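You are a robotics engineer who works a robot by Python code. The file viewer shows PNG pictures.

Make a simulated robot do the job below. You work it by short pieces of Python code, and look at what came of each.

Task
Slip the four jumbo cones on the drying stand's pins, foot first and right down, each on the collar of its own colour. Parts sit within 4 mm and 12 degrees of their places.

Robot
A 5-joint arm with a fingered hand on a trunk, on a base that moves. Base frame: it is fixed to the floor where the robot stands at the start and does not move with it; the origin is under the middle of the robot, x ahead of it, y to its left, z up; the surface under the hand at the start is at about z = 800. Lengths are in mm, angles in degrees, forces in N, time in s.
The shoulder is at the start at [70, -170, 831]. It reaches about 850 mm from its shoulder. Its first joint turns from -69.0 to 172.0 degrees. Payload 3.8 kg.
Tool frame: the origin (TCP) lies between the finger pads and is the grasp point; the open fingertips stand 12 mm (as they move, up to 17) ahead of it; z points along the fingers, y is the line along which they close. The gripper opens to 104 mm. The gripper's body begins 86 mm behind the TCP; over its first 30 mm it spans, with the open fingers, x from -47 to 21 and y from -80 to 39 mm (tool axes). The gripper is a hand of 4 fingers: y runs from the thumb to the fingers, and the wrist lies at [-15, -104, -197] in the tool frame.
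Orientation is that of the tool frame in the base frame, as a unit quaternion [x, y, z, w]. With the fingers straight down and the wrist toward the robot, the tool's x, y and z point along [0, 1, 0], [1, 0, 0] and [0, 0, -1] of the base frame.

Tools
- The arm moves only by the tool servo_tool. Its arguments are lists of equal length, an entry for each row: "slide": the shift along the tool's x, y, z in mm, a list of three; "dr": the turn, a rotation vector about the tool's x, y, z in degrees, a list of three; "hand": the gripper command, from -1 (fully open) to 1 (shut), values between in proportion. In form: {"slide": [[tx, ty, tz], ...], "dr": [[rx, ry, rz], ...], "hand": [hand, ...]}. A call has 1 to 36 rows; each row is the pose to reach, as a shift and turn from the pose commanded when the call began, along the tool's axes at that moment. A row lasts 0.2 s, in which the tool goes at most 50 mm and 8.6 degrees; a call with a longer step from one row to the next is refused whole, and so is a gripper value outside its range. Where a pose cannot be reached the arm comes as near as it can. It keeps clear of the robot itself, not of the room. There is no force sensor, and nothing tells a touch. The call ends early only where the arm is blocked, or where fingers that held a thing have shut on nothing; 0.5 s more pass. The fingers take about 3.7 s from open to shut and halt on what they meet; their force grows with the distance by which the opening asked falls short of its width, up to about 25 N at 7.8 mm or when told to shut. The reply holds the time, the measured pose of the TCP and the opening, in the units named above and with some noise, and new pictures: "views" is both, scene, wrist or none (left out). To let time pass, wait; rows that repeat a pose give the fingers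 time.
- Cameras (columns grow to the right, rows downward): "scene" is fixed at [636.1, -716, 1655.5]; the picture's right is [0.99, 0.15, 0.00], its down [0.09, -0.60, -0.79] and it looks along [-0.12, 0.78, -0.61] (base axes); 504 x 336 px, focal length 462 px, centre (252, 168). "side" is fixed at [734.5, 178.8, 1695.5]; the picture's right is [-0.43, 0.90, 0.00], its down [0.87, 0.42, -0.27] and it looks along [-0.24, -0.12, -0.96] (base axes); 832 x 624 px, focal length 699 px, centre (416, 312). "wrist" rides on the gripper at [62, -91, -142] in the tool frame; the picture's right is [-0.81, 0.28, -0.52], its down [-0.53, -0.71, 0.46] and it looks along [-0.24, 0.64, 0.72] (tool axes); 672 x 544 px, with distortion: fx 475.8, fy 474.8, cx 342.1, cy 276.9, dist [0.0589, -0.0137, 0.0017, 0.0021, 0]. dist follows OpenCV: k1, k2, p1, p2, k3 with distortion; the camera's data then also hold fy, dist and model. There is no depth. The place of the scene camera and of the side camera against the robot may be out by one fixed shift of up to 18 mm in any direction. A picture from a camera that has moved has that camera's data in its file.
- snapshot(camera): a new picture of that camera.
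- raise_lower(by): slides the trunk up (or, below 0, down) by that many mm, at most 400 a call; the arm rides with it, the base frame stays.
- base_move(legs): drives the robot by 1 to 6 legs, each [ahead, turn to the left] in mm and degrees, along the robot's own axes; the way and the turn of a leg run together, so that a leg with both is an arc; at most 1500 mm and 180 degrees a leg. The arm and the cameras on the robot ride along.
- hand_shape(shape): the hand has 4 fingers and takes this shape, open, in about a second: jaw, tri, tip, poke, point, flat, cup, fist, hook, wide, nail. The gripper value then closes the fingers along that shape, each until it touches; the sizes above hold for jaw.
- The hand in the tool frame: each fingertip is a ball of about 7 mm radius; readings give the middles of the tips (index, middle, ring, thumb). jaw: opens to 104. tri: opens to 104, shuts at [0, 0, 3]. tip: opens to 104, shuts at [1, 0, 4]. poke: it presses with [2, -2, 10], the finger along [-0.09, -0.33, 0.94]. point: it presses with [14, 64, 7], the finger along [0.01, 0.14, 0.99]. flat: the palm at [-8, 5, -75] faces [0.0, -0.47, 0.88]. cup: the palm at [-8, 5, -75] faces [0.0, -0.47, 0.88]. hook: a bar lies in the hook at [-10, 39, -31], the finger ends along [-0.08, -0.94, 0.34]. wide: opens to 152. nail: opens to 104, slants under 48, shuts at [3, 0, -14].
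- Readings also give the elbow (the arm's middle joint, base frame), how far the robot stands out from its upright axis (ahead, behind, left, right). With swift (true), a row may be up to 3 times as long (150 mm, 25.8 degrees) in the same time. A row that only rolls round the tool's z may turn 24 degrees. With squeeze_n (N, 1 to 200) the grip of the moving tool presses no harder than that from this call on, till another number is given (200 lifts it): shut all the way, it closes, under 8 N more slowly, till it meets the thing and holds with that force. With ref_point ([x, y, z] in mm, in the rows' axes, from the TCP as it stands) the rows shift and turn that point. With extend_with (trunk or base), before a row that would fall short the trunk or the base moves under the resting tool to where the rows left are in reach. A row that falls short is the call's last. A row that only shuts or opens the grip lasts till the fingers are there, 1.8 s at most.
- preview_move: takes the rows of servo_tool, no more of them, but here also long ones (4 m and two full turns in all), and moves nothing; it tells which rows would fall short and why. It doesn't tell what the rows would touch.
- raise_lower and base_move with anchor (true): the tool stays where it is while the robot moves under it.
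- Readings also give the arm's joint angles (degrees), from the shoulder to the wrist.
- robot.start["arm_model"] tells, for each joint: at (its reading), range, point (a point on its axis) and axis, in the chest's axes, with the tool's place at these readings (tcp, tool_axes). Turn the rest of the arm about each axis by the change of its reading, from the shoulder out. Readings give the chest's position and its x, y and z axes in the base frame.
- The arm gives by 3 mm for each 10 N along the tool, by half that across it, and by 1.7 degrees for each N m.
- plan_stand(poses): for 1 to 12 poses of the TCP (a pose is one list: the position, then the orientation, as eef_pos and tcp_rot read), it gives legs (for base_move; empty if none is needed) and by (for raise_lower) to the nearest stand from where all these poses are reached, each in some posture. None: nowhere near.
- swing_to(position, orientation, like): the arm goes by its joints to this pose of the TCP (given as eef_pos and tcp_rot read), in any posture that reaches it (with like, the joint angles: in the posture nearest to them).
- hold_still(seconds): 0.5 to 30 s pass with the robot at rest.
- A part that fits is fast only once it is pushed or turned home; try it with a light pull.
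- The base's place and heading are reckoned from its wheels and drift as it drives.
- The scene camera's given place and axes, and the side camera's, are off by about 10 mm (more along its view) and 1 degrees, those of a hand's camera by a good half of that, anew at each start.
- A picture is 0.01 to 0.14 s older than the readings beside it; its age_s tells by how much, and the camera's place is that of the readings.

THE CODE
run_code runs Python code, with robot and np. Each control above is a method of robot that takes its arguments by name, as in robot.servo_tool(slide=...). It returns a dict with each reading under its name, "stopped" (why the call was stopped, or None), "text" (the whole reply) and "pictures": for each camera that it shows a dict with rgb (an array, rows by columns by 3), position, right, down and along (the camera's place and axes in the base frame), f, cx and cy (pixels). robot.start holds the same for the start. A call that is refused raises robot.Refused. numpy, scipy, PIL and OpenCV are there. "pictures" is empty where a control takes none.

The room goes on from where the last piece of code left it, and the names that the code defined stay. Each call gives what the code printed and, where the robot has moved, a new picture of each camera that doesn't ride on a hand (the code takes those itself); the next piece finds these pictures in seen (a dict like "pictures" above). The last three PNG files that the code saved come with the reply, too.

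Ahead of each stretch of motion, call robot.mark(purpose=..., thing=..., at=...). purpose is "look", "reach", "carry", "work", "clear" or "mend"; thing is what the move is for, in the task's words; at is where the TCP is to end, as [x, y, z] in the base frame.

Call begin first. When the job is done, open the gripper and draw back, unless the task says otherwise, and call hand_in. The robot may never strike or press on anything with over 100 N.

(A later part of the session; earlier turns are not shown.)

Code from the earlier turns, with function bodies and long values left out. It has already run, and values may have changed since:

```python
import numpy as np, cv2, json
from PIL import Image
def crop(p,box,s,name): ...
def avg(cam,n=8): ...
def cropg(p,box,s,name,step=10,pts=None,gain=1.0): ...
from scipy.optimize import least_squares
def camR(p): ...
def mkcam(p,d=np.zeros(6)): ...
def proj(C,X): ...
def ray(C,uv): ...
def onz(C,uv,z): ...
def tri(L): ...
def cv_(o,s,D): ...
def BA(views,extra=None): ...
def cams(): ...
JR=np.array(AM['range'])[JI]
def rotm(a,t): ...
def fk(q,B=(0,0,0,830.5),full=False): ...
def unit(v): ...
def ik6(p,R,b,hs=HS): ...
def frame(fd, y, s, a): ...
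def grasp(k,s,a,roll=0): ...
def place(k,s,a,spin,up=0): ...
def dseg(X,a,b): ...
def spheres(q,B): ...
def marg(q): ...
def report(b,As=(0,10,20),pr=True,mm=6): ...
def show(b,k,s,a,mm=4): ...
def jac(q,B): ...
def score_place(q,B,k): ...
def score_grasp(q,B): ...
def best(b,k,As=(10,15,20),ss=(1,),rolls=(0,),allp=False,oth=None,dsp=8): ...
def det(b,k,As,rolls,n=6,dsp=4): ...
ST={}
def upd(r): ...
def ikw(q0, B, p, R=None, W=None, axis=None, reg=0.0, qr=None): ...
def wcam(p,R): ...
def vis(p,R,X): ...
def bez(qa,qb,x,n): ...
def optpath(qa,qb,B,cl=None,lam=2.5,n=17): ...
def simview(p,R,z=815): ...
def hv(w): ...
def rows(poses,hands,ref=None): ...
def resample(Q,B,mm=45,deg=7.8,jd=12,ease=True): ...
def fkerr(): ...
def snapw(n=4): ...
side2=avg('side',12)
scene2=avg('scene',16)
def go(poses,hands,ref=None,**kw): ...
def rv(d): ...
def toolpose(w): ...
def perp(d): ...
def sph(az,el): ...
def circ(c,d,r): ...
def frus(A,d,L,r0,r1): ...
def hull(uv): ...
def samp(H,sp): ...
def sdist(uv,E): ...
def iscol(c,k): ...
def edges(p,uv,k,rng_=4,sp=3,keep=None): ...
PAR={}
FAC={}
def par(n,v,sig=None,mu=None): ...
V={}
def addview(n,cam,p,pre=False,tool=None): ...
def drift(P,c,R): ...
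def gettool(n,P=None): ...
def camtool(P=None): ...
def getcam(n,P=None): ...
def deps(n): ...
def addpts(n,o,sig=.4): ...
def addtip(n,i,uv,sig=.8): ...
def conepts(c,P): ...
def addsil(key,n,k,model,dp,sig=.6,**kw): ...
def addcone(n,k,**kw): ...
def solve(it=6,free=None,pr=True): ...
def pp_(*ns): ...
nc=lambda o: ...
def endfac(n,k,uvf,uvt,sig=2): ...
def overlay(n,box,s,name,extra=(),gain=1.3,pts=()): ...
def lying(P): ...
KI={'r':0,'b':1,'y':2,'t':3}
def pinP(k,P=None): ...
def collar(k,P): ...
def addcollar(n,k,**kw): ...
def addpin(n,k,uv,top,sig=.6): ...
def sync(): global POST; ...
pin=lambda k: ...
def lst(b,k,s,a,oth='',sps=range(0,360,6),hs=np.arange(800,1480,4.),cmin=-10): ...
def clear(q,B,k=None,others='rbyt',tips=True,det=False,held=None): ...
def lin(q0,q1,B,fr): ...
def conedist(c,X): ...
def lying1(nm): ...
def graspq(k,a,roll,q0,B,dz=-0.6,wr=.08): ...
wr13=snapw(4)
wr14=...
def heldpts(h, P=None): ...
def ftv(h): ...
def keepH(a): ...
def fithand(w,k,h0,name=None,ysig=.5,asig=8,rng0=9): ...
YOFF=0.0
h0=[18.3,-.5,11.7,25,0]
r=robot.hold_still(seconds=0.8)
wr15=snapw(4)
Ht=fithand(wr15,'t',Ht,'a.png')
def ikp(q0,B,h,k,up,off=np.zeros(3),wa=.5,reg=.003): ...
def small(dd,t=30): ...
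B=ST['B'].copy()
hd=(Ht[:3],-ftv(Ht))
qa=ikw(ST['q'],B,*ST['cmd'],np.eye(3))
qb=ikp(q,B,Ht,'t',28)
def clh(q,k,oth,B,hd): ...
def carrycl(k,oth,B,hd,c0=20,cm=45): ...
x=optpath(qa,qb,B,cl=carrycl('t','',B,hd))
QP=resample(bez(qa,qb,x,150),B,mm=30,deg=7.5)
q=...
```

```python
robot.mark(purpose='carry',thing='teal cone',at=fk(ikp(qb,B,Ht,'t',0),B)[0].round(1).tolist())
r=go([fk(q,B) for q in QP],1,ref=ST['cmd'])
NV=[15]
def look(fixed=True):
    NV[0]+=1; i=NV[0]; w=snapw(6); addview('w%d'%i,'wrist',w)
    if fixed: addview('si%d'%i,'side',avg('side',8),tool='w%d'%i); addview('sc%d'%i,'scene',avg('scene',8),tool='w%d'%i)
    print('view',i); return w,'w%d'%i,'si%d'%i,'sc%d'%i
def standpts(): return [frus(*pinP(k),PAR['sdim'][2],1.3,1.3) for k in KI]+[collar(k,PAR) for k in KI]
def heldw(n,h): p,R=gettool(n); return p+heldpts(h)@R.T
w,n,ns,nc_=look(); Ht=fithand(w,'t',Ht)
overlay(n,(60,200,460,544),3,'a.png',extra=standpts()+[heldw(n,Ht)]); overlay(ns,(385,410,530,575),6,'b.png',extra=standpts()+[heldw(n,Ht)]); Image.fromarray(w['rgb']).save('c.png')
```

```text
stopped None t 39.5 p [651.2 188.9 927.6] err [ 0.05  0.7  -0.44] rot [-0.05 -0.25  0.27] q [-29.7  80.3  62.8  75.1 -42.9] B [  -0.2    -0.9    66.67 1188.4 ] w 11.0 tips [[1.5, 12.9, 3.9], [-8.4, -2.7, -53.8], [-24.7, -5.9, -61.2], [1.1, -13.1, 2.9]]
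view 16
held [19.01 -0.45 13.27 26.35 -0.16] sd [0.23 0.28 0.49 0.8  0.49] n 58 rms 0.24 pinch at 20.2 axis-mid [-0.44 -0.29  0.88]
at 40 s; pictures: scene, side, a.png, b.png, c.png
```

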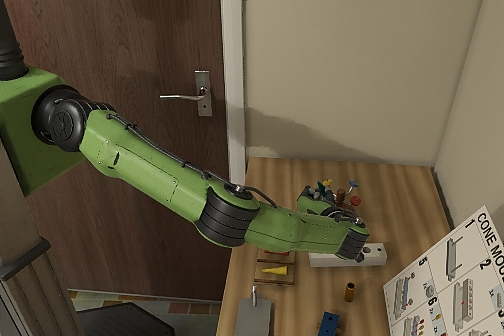

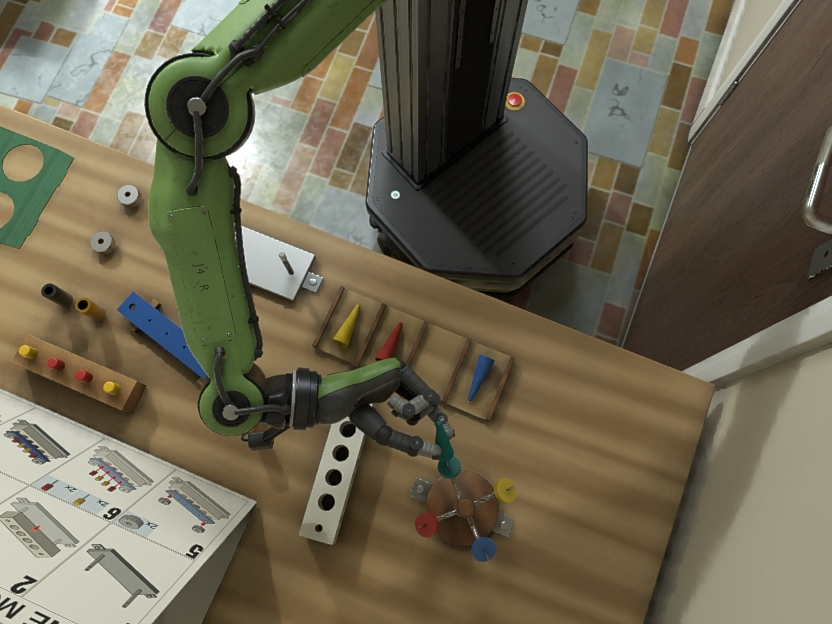

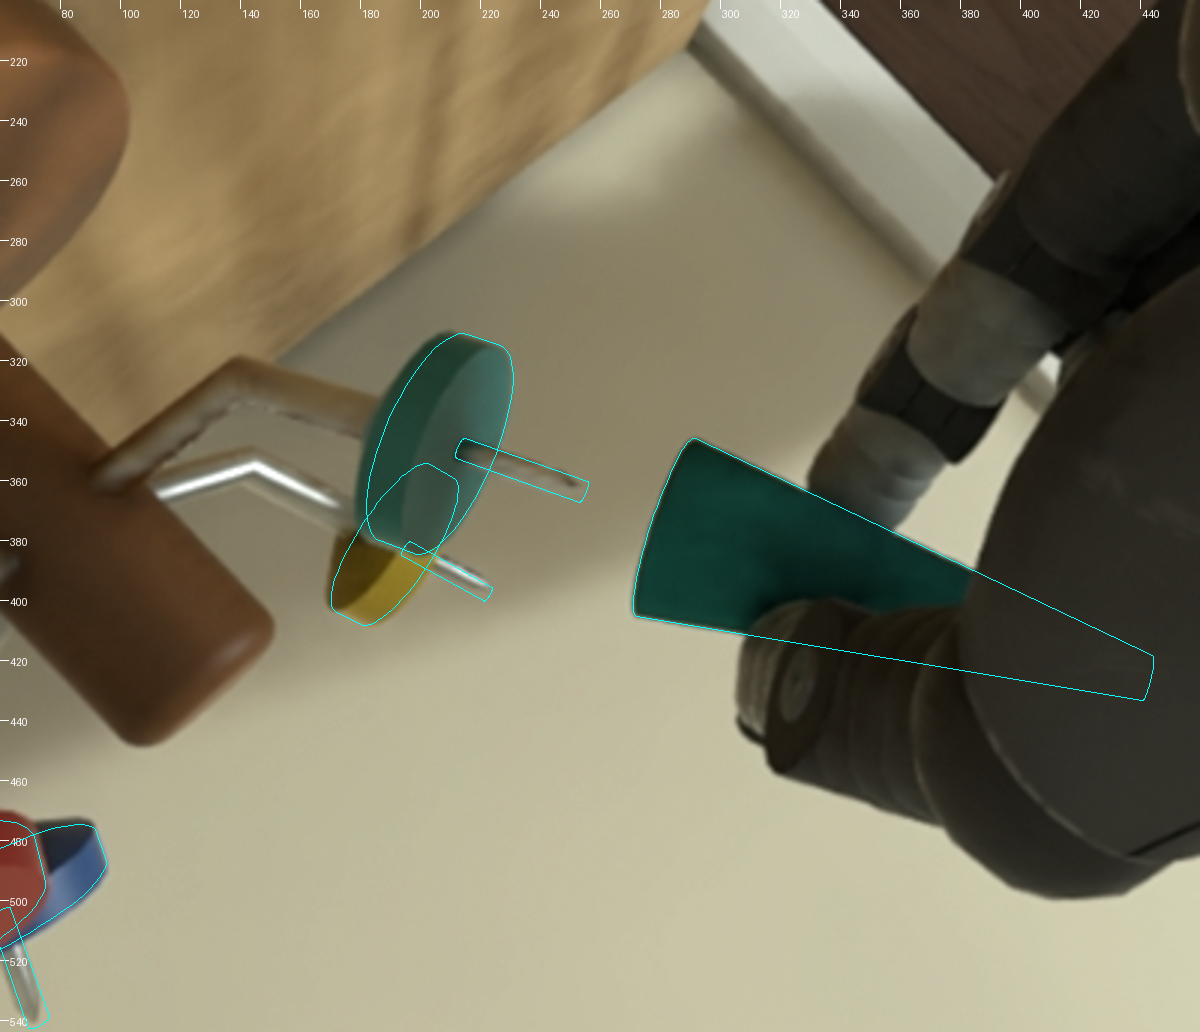

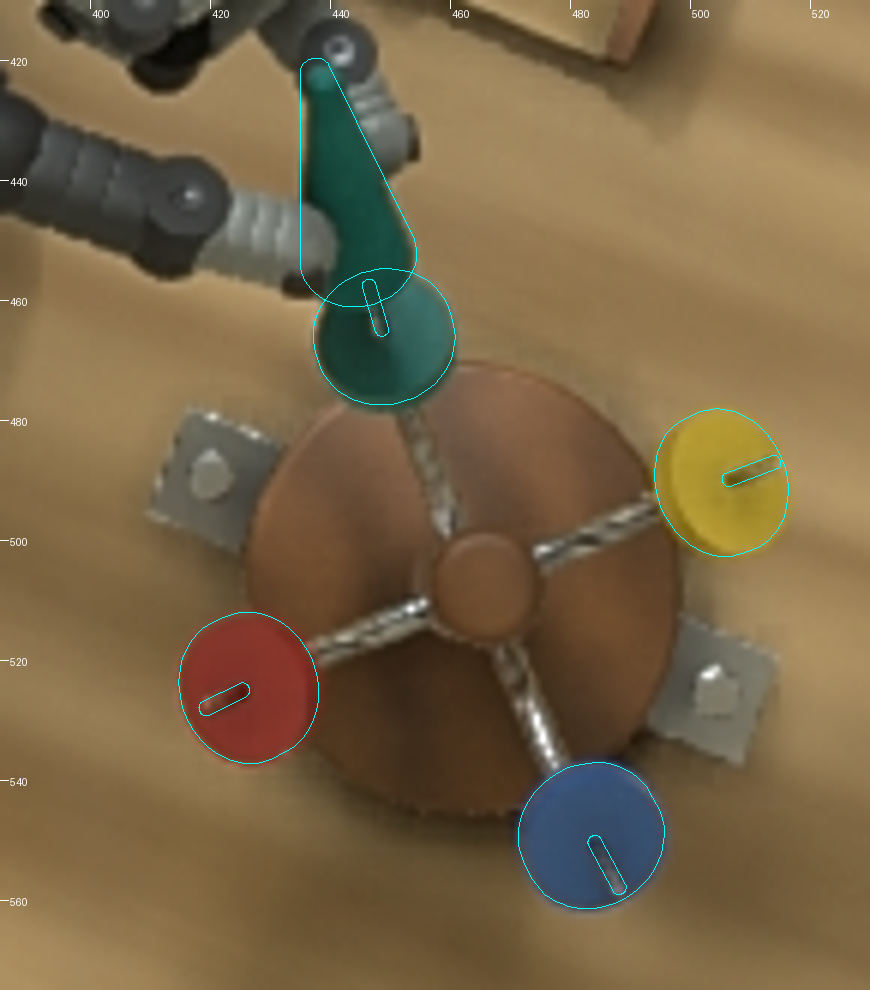

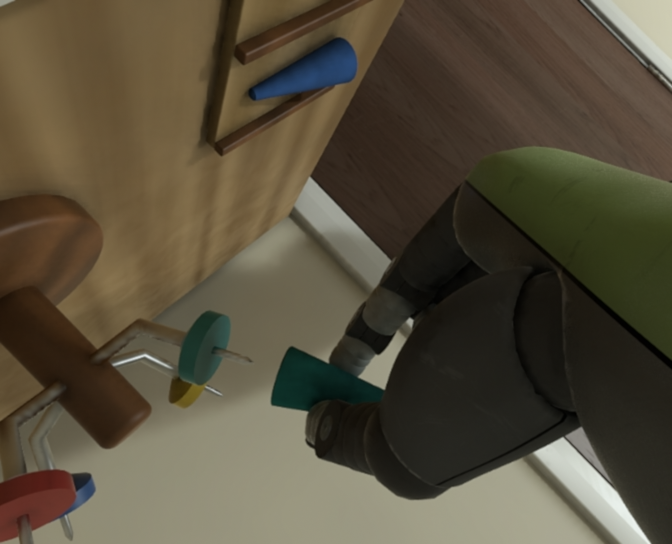

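```python
def iscol(c,k):
    r,g,b_=c/(c.sum()+1e-6)
    return {'r':r>.50 and g<.28,'t':r<.29 and g>.355,'b':b_>.385 and r<.28,'y':b_<.175 and g>.375}[k]
o=cv_((60,200),3,dict(tb=(460,448),tt=(581,487),yt=(487,588),bt=(35,1022)))
addpin(n,'t',o['tb'],0);addpin(n,'t',o['tt'],1);addpin(n,'y',o['yt'],1);addpin(n,'b',o['bt'],1); addpin(n,'r',(24,516),0,2)
solve(3)
def addheld(k,n,ns,h,tipuv=None,keeps=None):
    nm='H'+n; par(nm,h,[3,3,3,5,5]); 
    def model(P): p,R=gettool(n,P); return p+heldpts(P[nm],P)@R.T
    c=[addsil(nm,n,k,model,[nm,'cdim'],sp=3,rng_=2,keep=keepH)]
    if keeps is not None: c.append(addsil(nm,ns,k,model,[nm,'cdim']+deps(n),sp=2,rng_=2,keep=keeps))
    if tipuv is not None:
        def f(P): p,R=gettool(n,P); return (proj(getcam(ns,P),p+R@(P[nm][:3]-P['cdim'][0]*ftv(P[nm])))-tipuv)/.4
        FAC['htip',n]=(list(set(deps(ns)+deps(n)+[nm,'cdim'])),f)
    return c
def rel(k,n,h):
    p,R=gettool(n); P,d=pin(k); F=p+R@h[:3]; up=(F-P)@d; lat=F-P-up*d; v=unit(F-getcam(n)['c']); e1=unit(np.cross(d,v)); e2=np.cross(e1,d); an=np.degrees(-R@ftv(h)-d)
    print('up %.2f across %.2f depth %.2f | ang across %.1f depth %.1f'%(up,lat@e1,lat@e2,an@e1,an@e2)); return up,lat
for it in range(2):
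    print(addcollar(n,'t',sp=4,rng_=4,keep=lambda a:a[1]<374),addcollar(n,'y',sp=4,rng_=3,keep=lambda a:a[1]>390),addcollar(n,'r',sp=5,rng_=4,keep=lambda a:not(14<a[0]<40 and a[1]>515)),addcone(n,'b',sp=7,rng_=5),
      addheld('t',n,ns,Ht,np.array([385+320/6,410+77/6]),keeps=lambda a:(a[0]<438 and 424<a[1]<441) or (a[0]>446 and 441<a[1]<453)))
    solve(3)
pp_('wrist','stand','sdim','dpt','cdim','n'+n,'H'+n,'Lb','ztray'); rel('t',n,PAR['H'+n]); print(gettool(n)[0]-ST['cmd'][0])
overlay(n,(0,280,400,544),3,'a.png',extra=standpts()[:4]); overlay(ns,(415,410,475,480),12,'b.png',extra=standpts(),gain=1.7);
```

```text
step 0.245 worst [(('pt', 'wnm', 'sc'), np.float64(1.9)), ('lying', np.float64(1.4)), (('tip', 1, 'w4'), np.float64(1.3)), (('pin', 'b', 1, 'si'), np.float64(1.3)), (('sil', 'Ct', 'si'), np.float64(1.2)), (('pin', 'y', 1, 'si'), np.float64(1.2)), (('pin', 't', 0, 'sc'), np.float64(1.1))]
36 13 29 39 [47, 15]
step 0.109 worst [(('pt', 'wnm', 'sc'), np.float64(1.9)), (('sil', 'Ct', 'si'), np.float64(1.6)), (('tip', 1, 'w4'), np.float64(1.4)), ('lying', np.float64(1.3)), (('pin', 'y', 1, 'sc'), np.float64(1.3)), (('pin', 'y', 1, 'si'), np.float64(1.2)), (('pin', 'r', 1, 'sc'), np.float64(1.0))]
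36 12 29 39 [48, 15]
step 0.117 worst [(('pt', 'wnm', 'sc'), np.float64(1.9)), (('sil', 'Ct', 'si'), np.float64(1.7)), (('tip', 1, 'w4'), np.float64(1.4)), ('lying', np.float64(1.3)), (('pin', 'y', 1, 'sc'), np.float64(1.3)), (('pin', 'y', 1, 'si'), np.float64(1.2)), (('sil', 'Ly', 'sc'), np.float64(1.0))]
wrist [ 2.11 -3.72  8.69  0.93 -0.24  0.07] +- [0.37 0.35 0.53 0.08 0.09 0.09]
stand [701.68 247.92 885.56  50.18 -41.51  29.7 ] +- [0.42 0.49 0.47 0.19 0.2  0.63]
sdim [13.15  6.2  15.81] +- [0.07 0.14 0.2 ]
dpt [-0.04 -0.15 -0.04 -0.37  0.38] +- [0.23 0.24 0.19 0.69 0.64]
cdim [58.72 10.91  2.64] +- [0.22 0.04 0.05]
nw16 [ 0.18  0.01  0.42 -0.02  0.07 -0.02] +- [0.38 0.38 0.41 0.09 0.09 0.09]
Hw16 [19.02 -0.48 13.28 24.95 -0.69] +- [0.25 0.34 0.44 0.41 0.29]
Lb [519.22 197.87 816.46   2.46  -7.06] +- [0.31 0.43 0.44 0.31 0.26]
ztray [805.62] +- [0.47]
up 27.52 across -0.93 depth -0.53 | ang across 1.1 depth 3.1
[ 0.19  0.29 -0.13]
at 40 s; pictures: a.png, b.png
```

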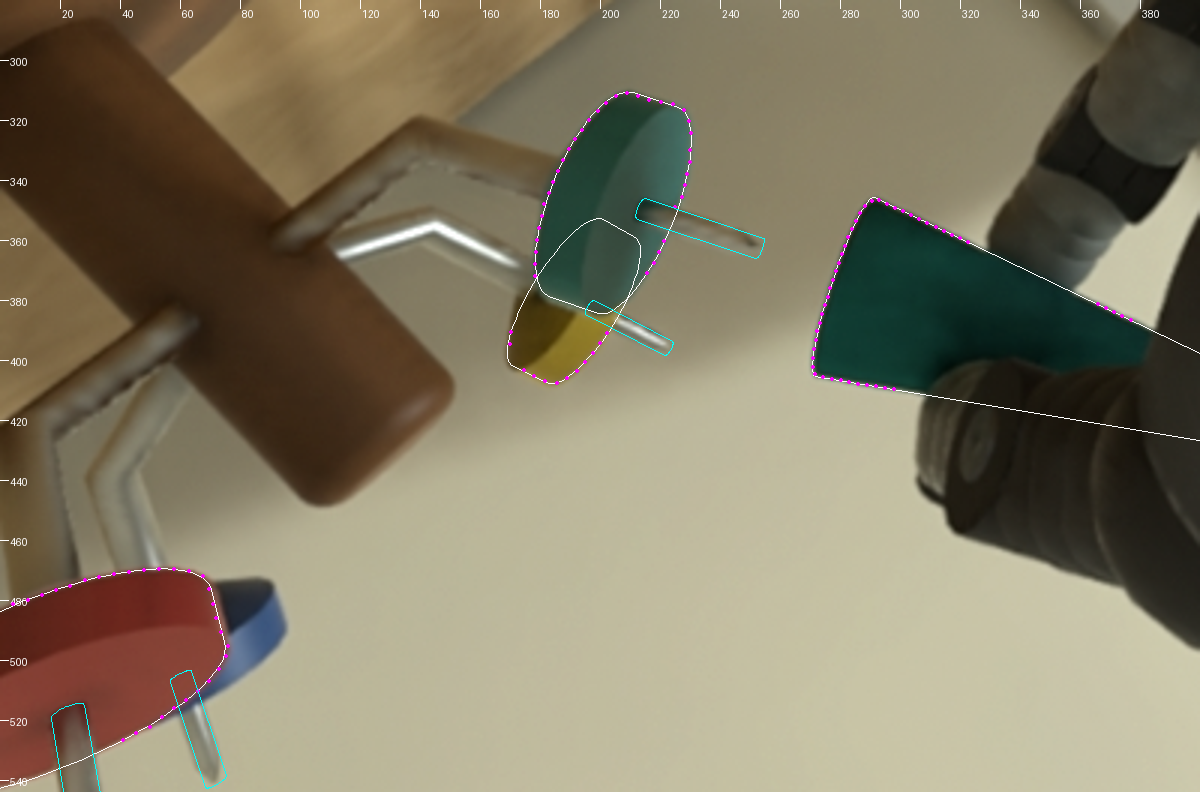

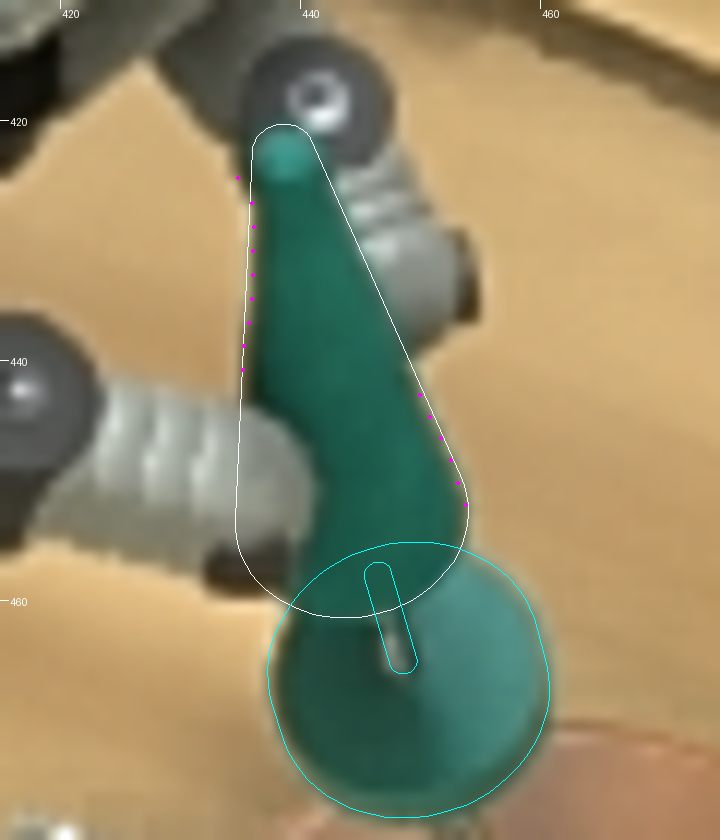

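```python
Ht=PAR['H'+n].copy(); sync(); cur=gettool(n); B=ST['B'].copy()
def inspath(k,h,n,ups,B):
    q=ST['q']; cur=gettool(n); qc=ikw(q,B,*cur,np.eye(3)); up0,_=rel(k,n,h); dq=qc-ikp(qc,B,h,k,up0); out=[]
    for u in ups:
        q=ikp(q,B,h,k,u); f=np.clip((u-19.5)/(up0-19.5),0,1) if up0>20 else 0; out.append(fk(q+f*dq,B))
    print('end q',q,np.round(ikp.err,2),small(clear(q,B,k,others=DONE,det=True))); return out
DONE=''
r=go(inspath('t',Ht,n,[25,22,19,16.5,14,12],B),1,ref=cur)
w,n,ns,nc_=look(); h2=fithand(w,'t',Ht)
overlay(n,(60,260,460,544),3,'a.png',extra=standpts()+[heldw(n,h2)]); rel('t',n,h2);
```

```text
up 27.52 across -0.93 depth -0.53 | ang across 1.1 depth 3.1
end q [-24.27  72.67  62.17  72.5  -40.43] [0. 0.] {}
stopped None t 41.3 p [657.9 193.6 913. ] err [ 2.06 -0.12 -0.85] rot [ 0.4   0.19 -0.05] q [-23.9  72.4  61.8  73.  -40.4] B [  -0.2    -0.9    66.67 1188.  ] w 11.0 tips [[1.5, 12.9, 3.9], [-8.4, -2.7, -53.8], [-24.7, -5.9, -61.2], [1.1, -13.1, 2.9]]
view 17
held [18.89  0.56 13.42 25.19  1.56] sd [0.23 0.27 0.47 0.83 0.5 ] n 57 rms 0.22 pinch at 20.2 axis-mid [-0.67  0.11  1.42]
up 11.30 across -0.31 depth -0.14 | ang across -1.9 depth -1.7
at 41 s; pictures: scene, side, a.png
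```

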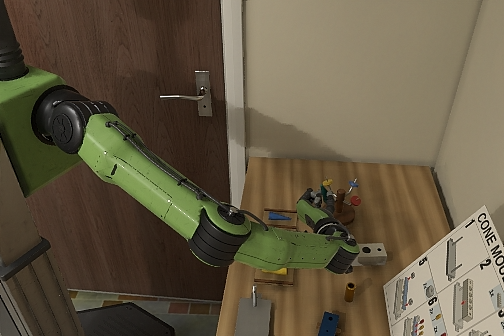

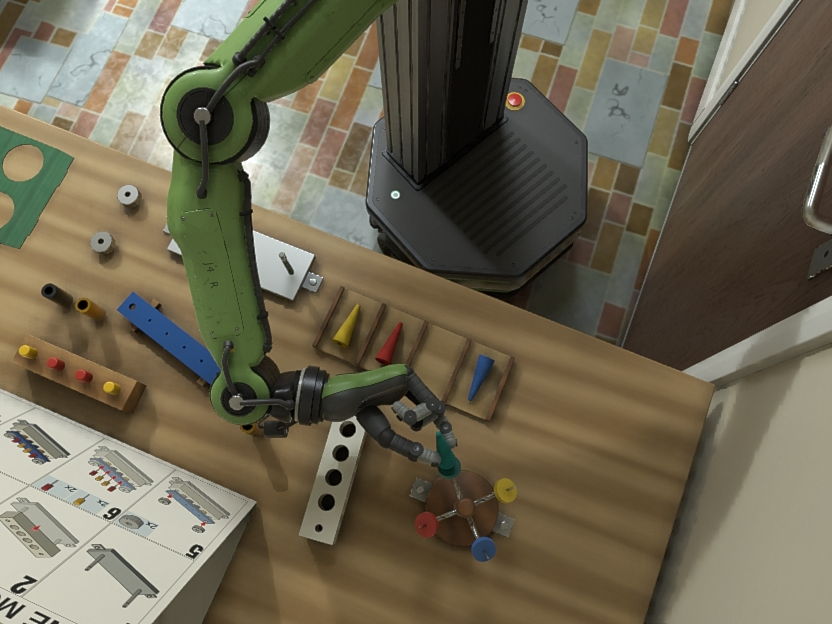

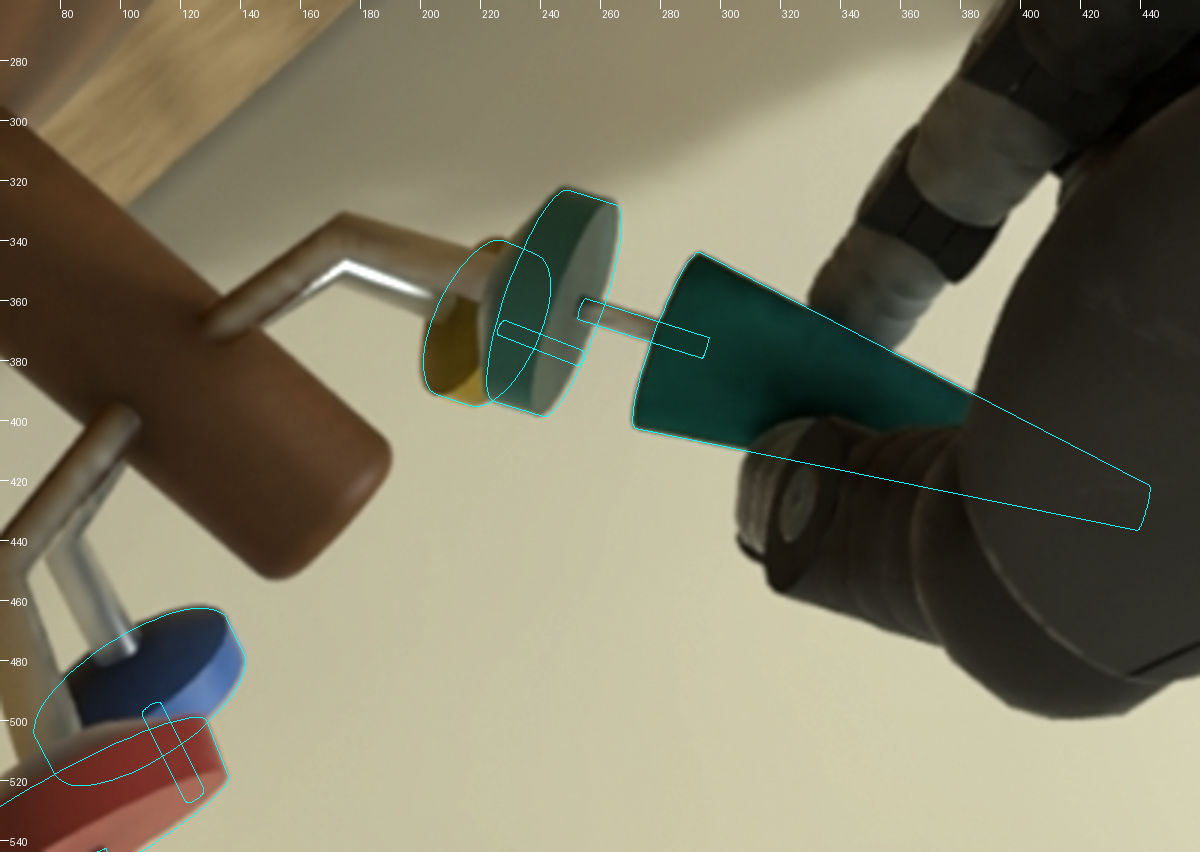

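```python
def downhill(k): P,d=pin(k); return unit(np.array([0,0,-1.])+d*d[2])
def seat(k,h,n,ups,B,dh=.7):
    q=ST['q']; cur=gettool(n); qc=ikw(q,B,*cur,np.eye(3)); up0,_=rel(k,n,h); dq=qc-ikp(qc,B,h,k,up0); out=[]
    for u in ups:
        q=ikp(q,B,h,k,u,off=downhill(k)*dh*np.clip((11-u)/9,0,1)); f=np.clip((u-19.5)/(up0-19.5),0,1) if up0>20 else np.clip((u-3)/(up0-3),0,1); out.append(fk(q+f*dq,B))
    print('end q',q,np.round(ikp.err,2),small(clear(q,B,k,others=DONE,det=True))); return out
print(addcollar(n,'t',sp=4,rng_=3,keep=lambda a:a[1]<340 or a[1]>392),addcollar(n,'b',sp=4,rng_=3,keep=lambda a:a[0]>100 and a[1]<495),addcollar(n,'r',sp=5,rng_=3,keep=lambda a:a[0]>105 and a[1]>502))
solve(3); pp_('n'+n,'stand'); cur=gettool(n)
hm=(Ht+h2)/2
r=go(seat('t',hm,n,[9,6,3,1,-.3],B),1,ref=cur)
w,n,ns,nc_=look(); h2=fithand(w,'t',h2,rng0=3)
overlay(n,(160,280,420,500),4,'a.png',extra=[],gain=1.8); rel('t',n,h2);
```

```text
9 9 4
step 0.049 worst [(('pt', 'wnm', 'sc'), np.float64(1.9)), (('sil', 'Ct', 'si'), np.float64(1.7)), (('tip', 1, 'w4'), np.float64(1.4)), ('lying', np.float64(1.3)), (('pin', 'y', 1, 'sc'), np.float64(1.3)), (('pin', 'y', 1, 'si'), np.float64(1.2)), (('sil', 'Ly', 'sc'), np.float64(1.0))]
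nw17 [ 0.   -0.13  0.31 -0.01  0.01 -0.  ] +- [0.31 0.45 0.33 0.09 0.09 0.09]
stand [701.67 248.03 885.39  50.18 -41.51  29.73] +- [0.38 0.47 0.4  0.19 0.2  0.61]
up 11.77 across -0.90 depth -0.54 | ang across -1.0 depth -1.0
end q [-23.28  70.33  62.8   69.14 -41.24] [0. 0.] {'block': 21, 'tube': 26}
stopped None t 42.7 p [658.5 197.3 905.1] err [-0.9  -0.68  2.51] rot [-0.21  0.15  1.28] q [-23.6  71.3  62.6  70.4 -40.7] B [   0.5    -0.8    66.66 1185.9 ] w 11.0 tips [[1.5, 12.9, 3.9], [-8.4, -2.7, -53.8], [-24.7, -5.9, -61.2], [1.1, -13.1, 2.9]]
view 18
held [17.85  0.37 14.75 31.14  2.29] sd [0.28 0.3  0.52 1.45 0.82] n 46 rms 0.9 pinch at 20.0 axis-mid [-0.58 -0.34  0.99]
up 2.37 across 0.51 depth 1.74 | ang across 0.7 depth -6.5
at 43 s; pictures: scene, side, a.png
```

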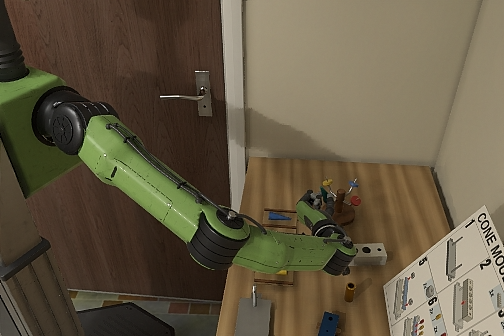

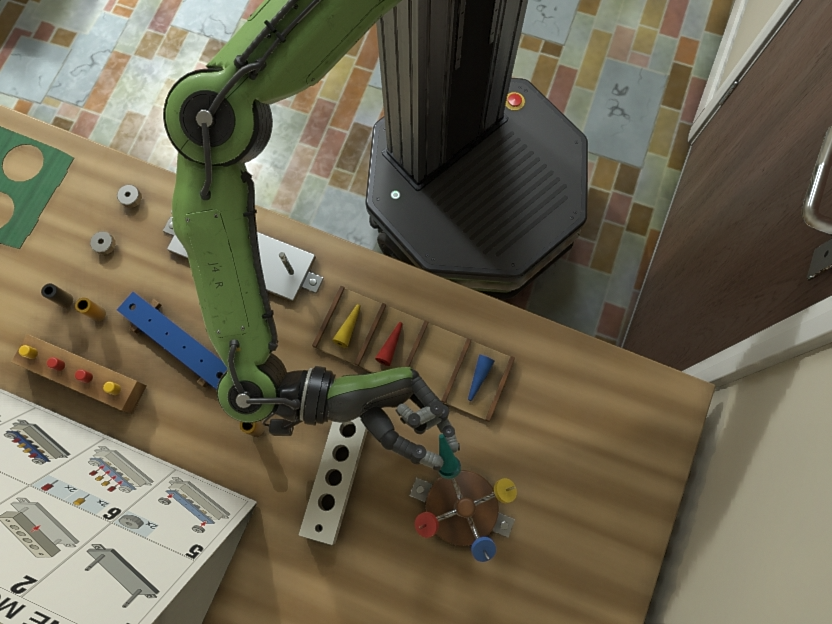

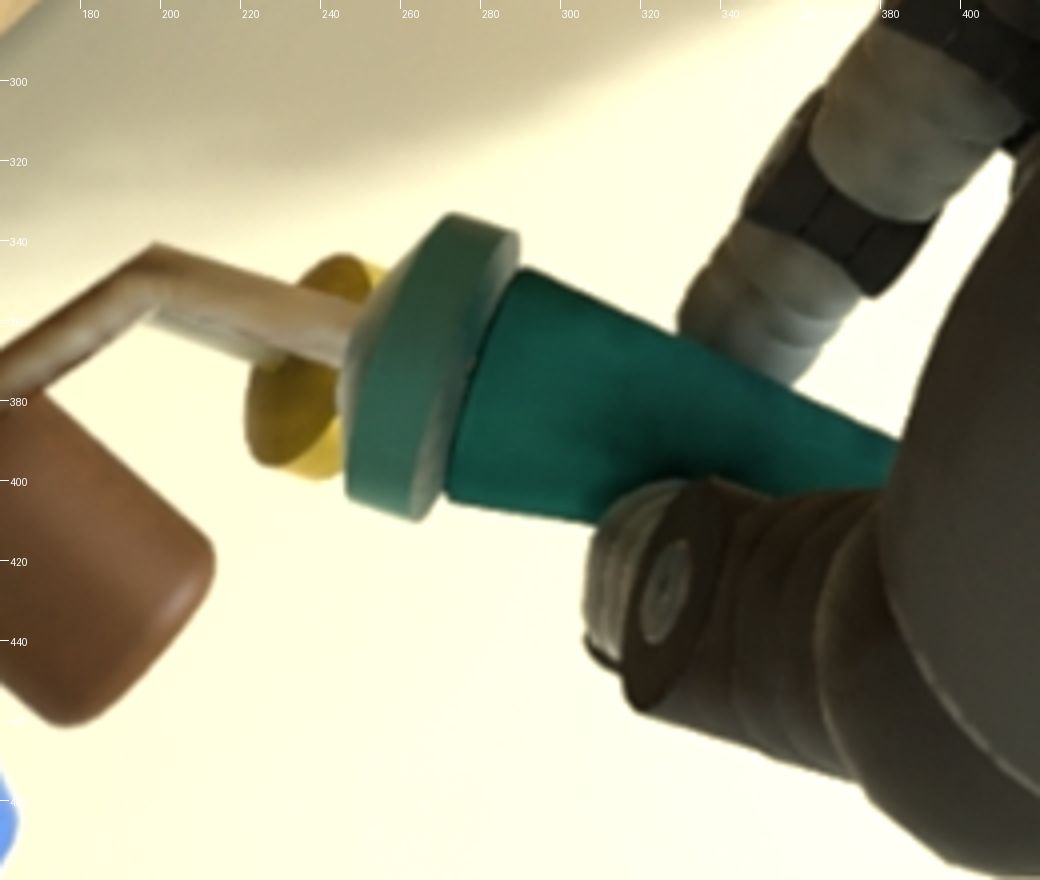

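```python
print(ST['r']['text'])
w_=snapw(6); print(w_['position'],w['position'])
def shift(a,b_,box):
    A=cv2.cvtColor(a['rgb'],cv2.COLOR_RGB2GRAY).astype(np.float32)[box[1]:box[3],box[0]:box[2]];Bb=cv2.cvtColor(b_['rgb'],cv2.COLOR_RGB2GRAY).astype(np.float32)[box[1]:box[3],box[0]:box[2]]
    cc,M=cv2.findTransformECC(A,Bb,np.eye(2,3,dtype=np.float32),cv2.MOTION_TRANSLATION); return round(cc,3),M[:,2]
print('block',shift(side2,V[ns]['p'],(298,485,345,548)),'tube',shift(scene2,V[nc_]['p'],(340,279,360,305)))
cropg(w_,(160,280,420,500),4,'a.png',20,gain=1.8); cropg(V[nc_]['p'],(290,170,400,310),7,'b.png',20,gain=1.4);
```

```text
t: 42.7
eef_pos: [658.5, 197.3, 905.1]
tcp_rot: [-0.458, 0.517, 0.355, 0.63]
width: 11.0
shape: tip
fingertips: [[1.5, 12.9, 3.9], [-8.4, -2.7, -53.8], [-24.7, -5.9, -61.2], [1.1, -13.1, 2.9]]
joint angles: [-23.6, 71.3, 0.0, 62.6, 0.0, 70.4, -40.7]
elbow: [471.6, -146.0, 1074.3]
joints allow a turn about the tool's z of: [0.0, 0.0]
trunk travel left (down, up): [-641.0, 299.0]
robot x, y, heading: [-2.1, 0.1, 66.8]
stands out: [458.0, 272.0, 309.0, 700.0]
chest position: [0.5, -0.8, 1185.9]
chest axes: [[0.3962, 0.9182, 0.0], [-0.9182, 0.3962, 0.0003], [0.0003, -0.0001, 1.0]]
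[709.3  32.6 855.6] [709.3  32.6 855.6]
block (0.944, array([0.14, 0.19], dtype=float32)) tube (0.97, array([-0.06,  0.12], dtype=float32))
at 43 s; pictures: a.png, b.png
```

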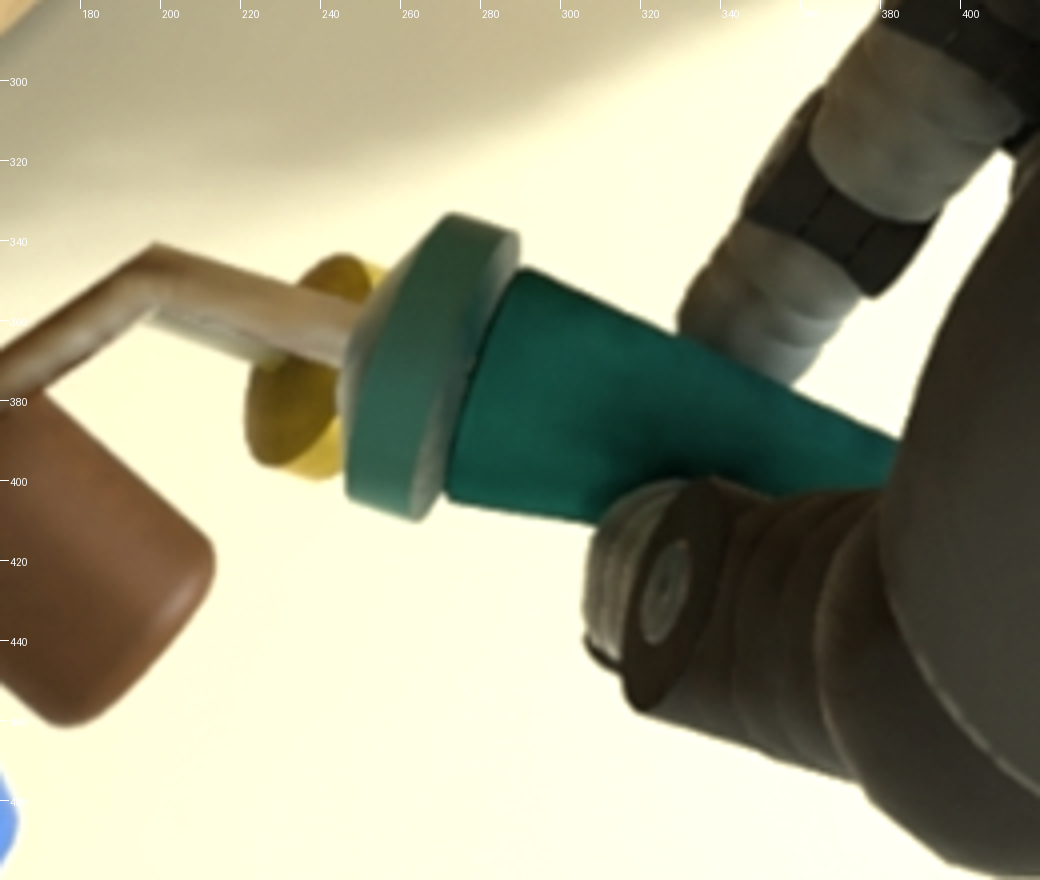

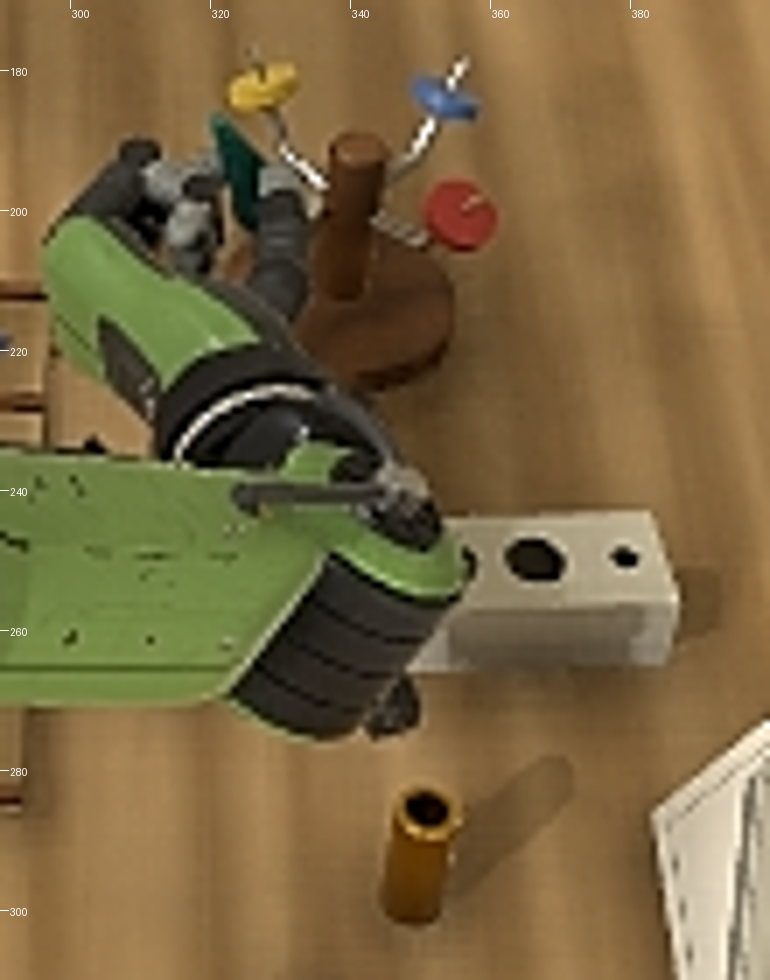

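```python
def keepC(a): return a[1]<340 or a[1]>404
print(addcollar(n,'t',sp=2,rng_=3,keep=lambda a:a[1]<341 or a[1]>403),addcollar(n,'y',sp=3,rng_=3,keep=lambda a:a[1]>375 and a[0]<243),addcollar(n,'b',sp=4,rng_=3,keep=lambda a:a[0]>120 and a[1]<515))
solve(3); pp_('n'+n); cur=gettool(n); print(cur[0]-ST['cmd'][0],fkerr())
up,lat=rel('t',n,hm); P,d=pin('t')
dlt=-(up+.4)*d
r=go([(cur[0]+dlt*f,cur[1]) for f in(.6,1)],1,ref=cur)
w,n,ns,nc_=look(False); rel('t',n,hm)
overlay(n,(160,280,420,500),4,'a.png',extra=[],gain=1.8);
```

```text
6 7 14
step 0.009 worst [(('pt', 'wnm', 'sc'), np.float64(1.9)), (('sil', 'Ct', 'si'), np.float64(1.7)), (('tip', 1, 'w4'), np.float64(1.5)), ('lying', np.float64(1.3)), (('pin', 'y', 1, 'sc'), np.float64(1.3)), (('sil', 'Cy', 'w18'), np.float64(1.3)), (('pin', 'y', 1, 'si'), np.float64(1.2))]
nw18 [ 0.4  -0.02  0.    0.01 -0.01 -0.03] +- [0.27 0.46 0.29 0.09 0.09 0.09]
[-0.61 -0.59  1.96] (array([-0.46,  0.41, -0.01]), array([0.12, 0.1 , 0.03]))
up 1.78 across 0.56 depth -0.09 | ang across -0.5 depth -0.3
stopped None t 43.6 p [658.5 196.  903.8] err [-1.02 -2.2   1.14] rot [-0.06  0.09 -0.68] q [-23.7  70.7  62.8  69.7 -41.1] B [   0.1    -0.2    66.67 1188.5 ] w 11.0 tips [[1.5, 12.9, 3.9], [-8.4, -2.7, -53.8], [-24.7, -5.9, -61.2], [1.1, -13.1, 2.9]]
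view 19
up 0.88 across 1.45 depth -1.25 | ang across -0.3 depth 0.0
at 44 s; pictures: scene, side, a.png
```

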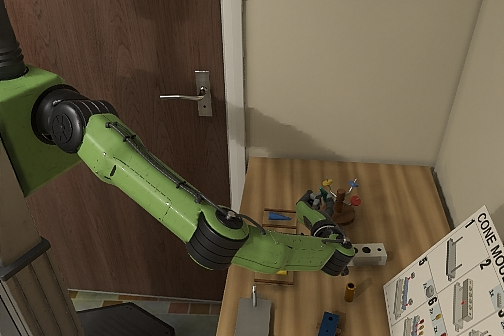

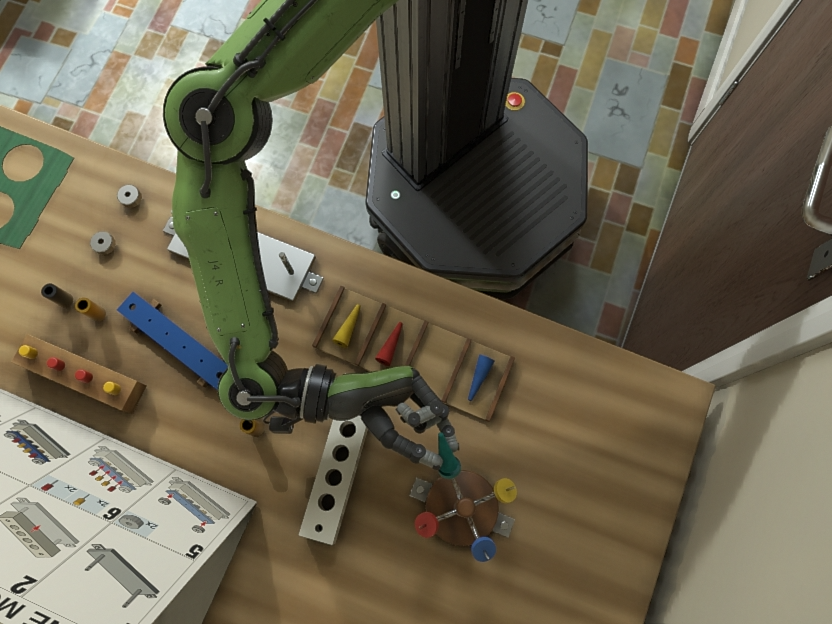

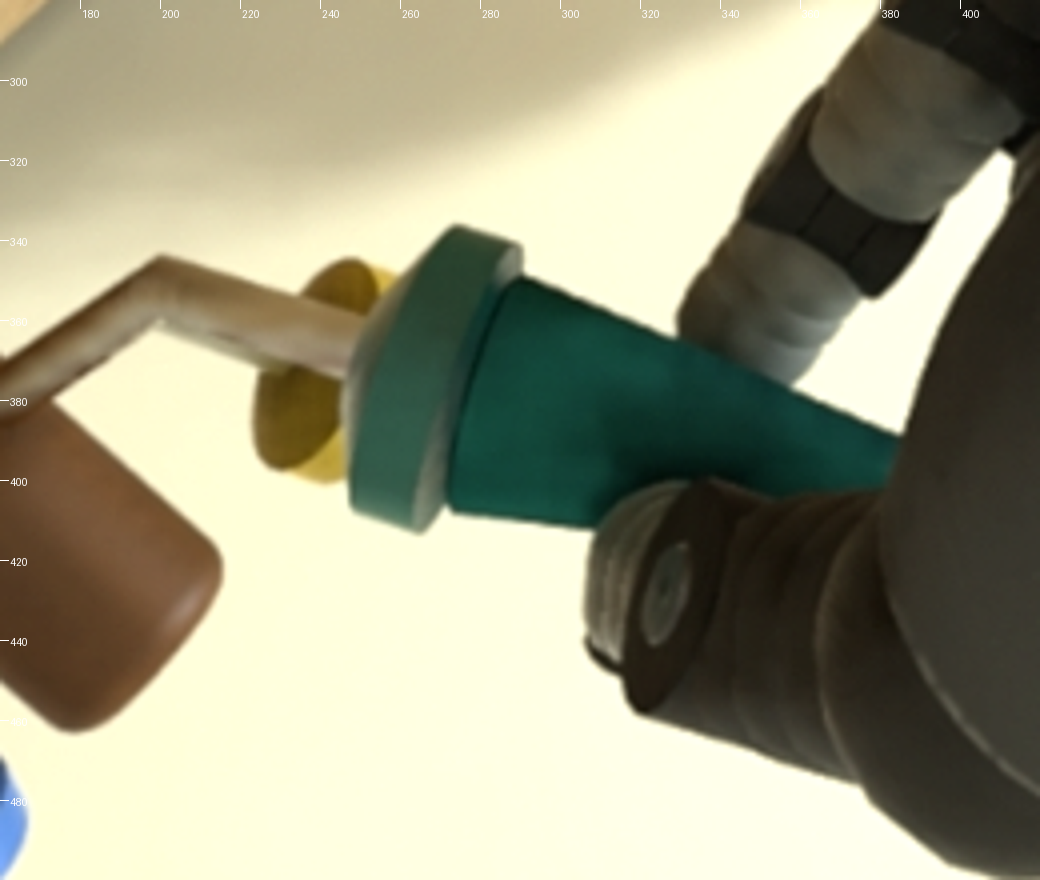

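```python
robot.mark(purpose='clear',thing='teal cone',at=(ST['p']+ST['R']@np.array([-20,0,-30.])).round(1).tolist())
r=go([ST['cmd']],hv(30),ref=ST['cmd'])
w,n,ns,nc_=look()
def seated(k): P,d=pin(k); return frus(P,d,*PAR['cdim'])
overlay(n,(160,280,420,500),4,'a.png',extra=[],gain=1.8); overlay(ns,(385,380,500,490),8,'b.png',extra=[seated('t')],gain=1.5);
```

```text
stopped None t 45.3 p [658.5 196.5 903.6] err [-1.02 -1.7   0.94] rot [-0.06  0.09 -0.68] q [-23.7  70.7  62.9  69.5 -41.1] B [   0.1    -0.2    66.67 1188.5 ] w 29.3 tips [[-0.4, 22.7, 3.8], [-9.1, -3.8, -47.2], [-25.8, -6.7, -56.4], [-0.2, -23.0, 3.1]]
view 20
at 45 s; pictures: scene, side, a.png, b.png
```

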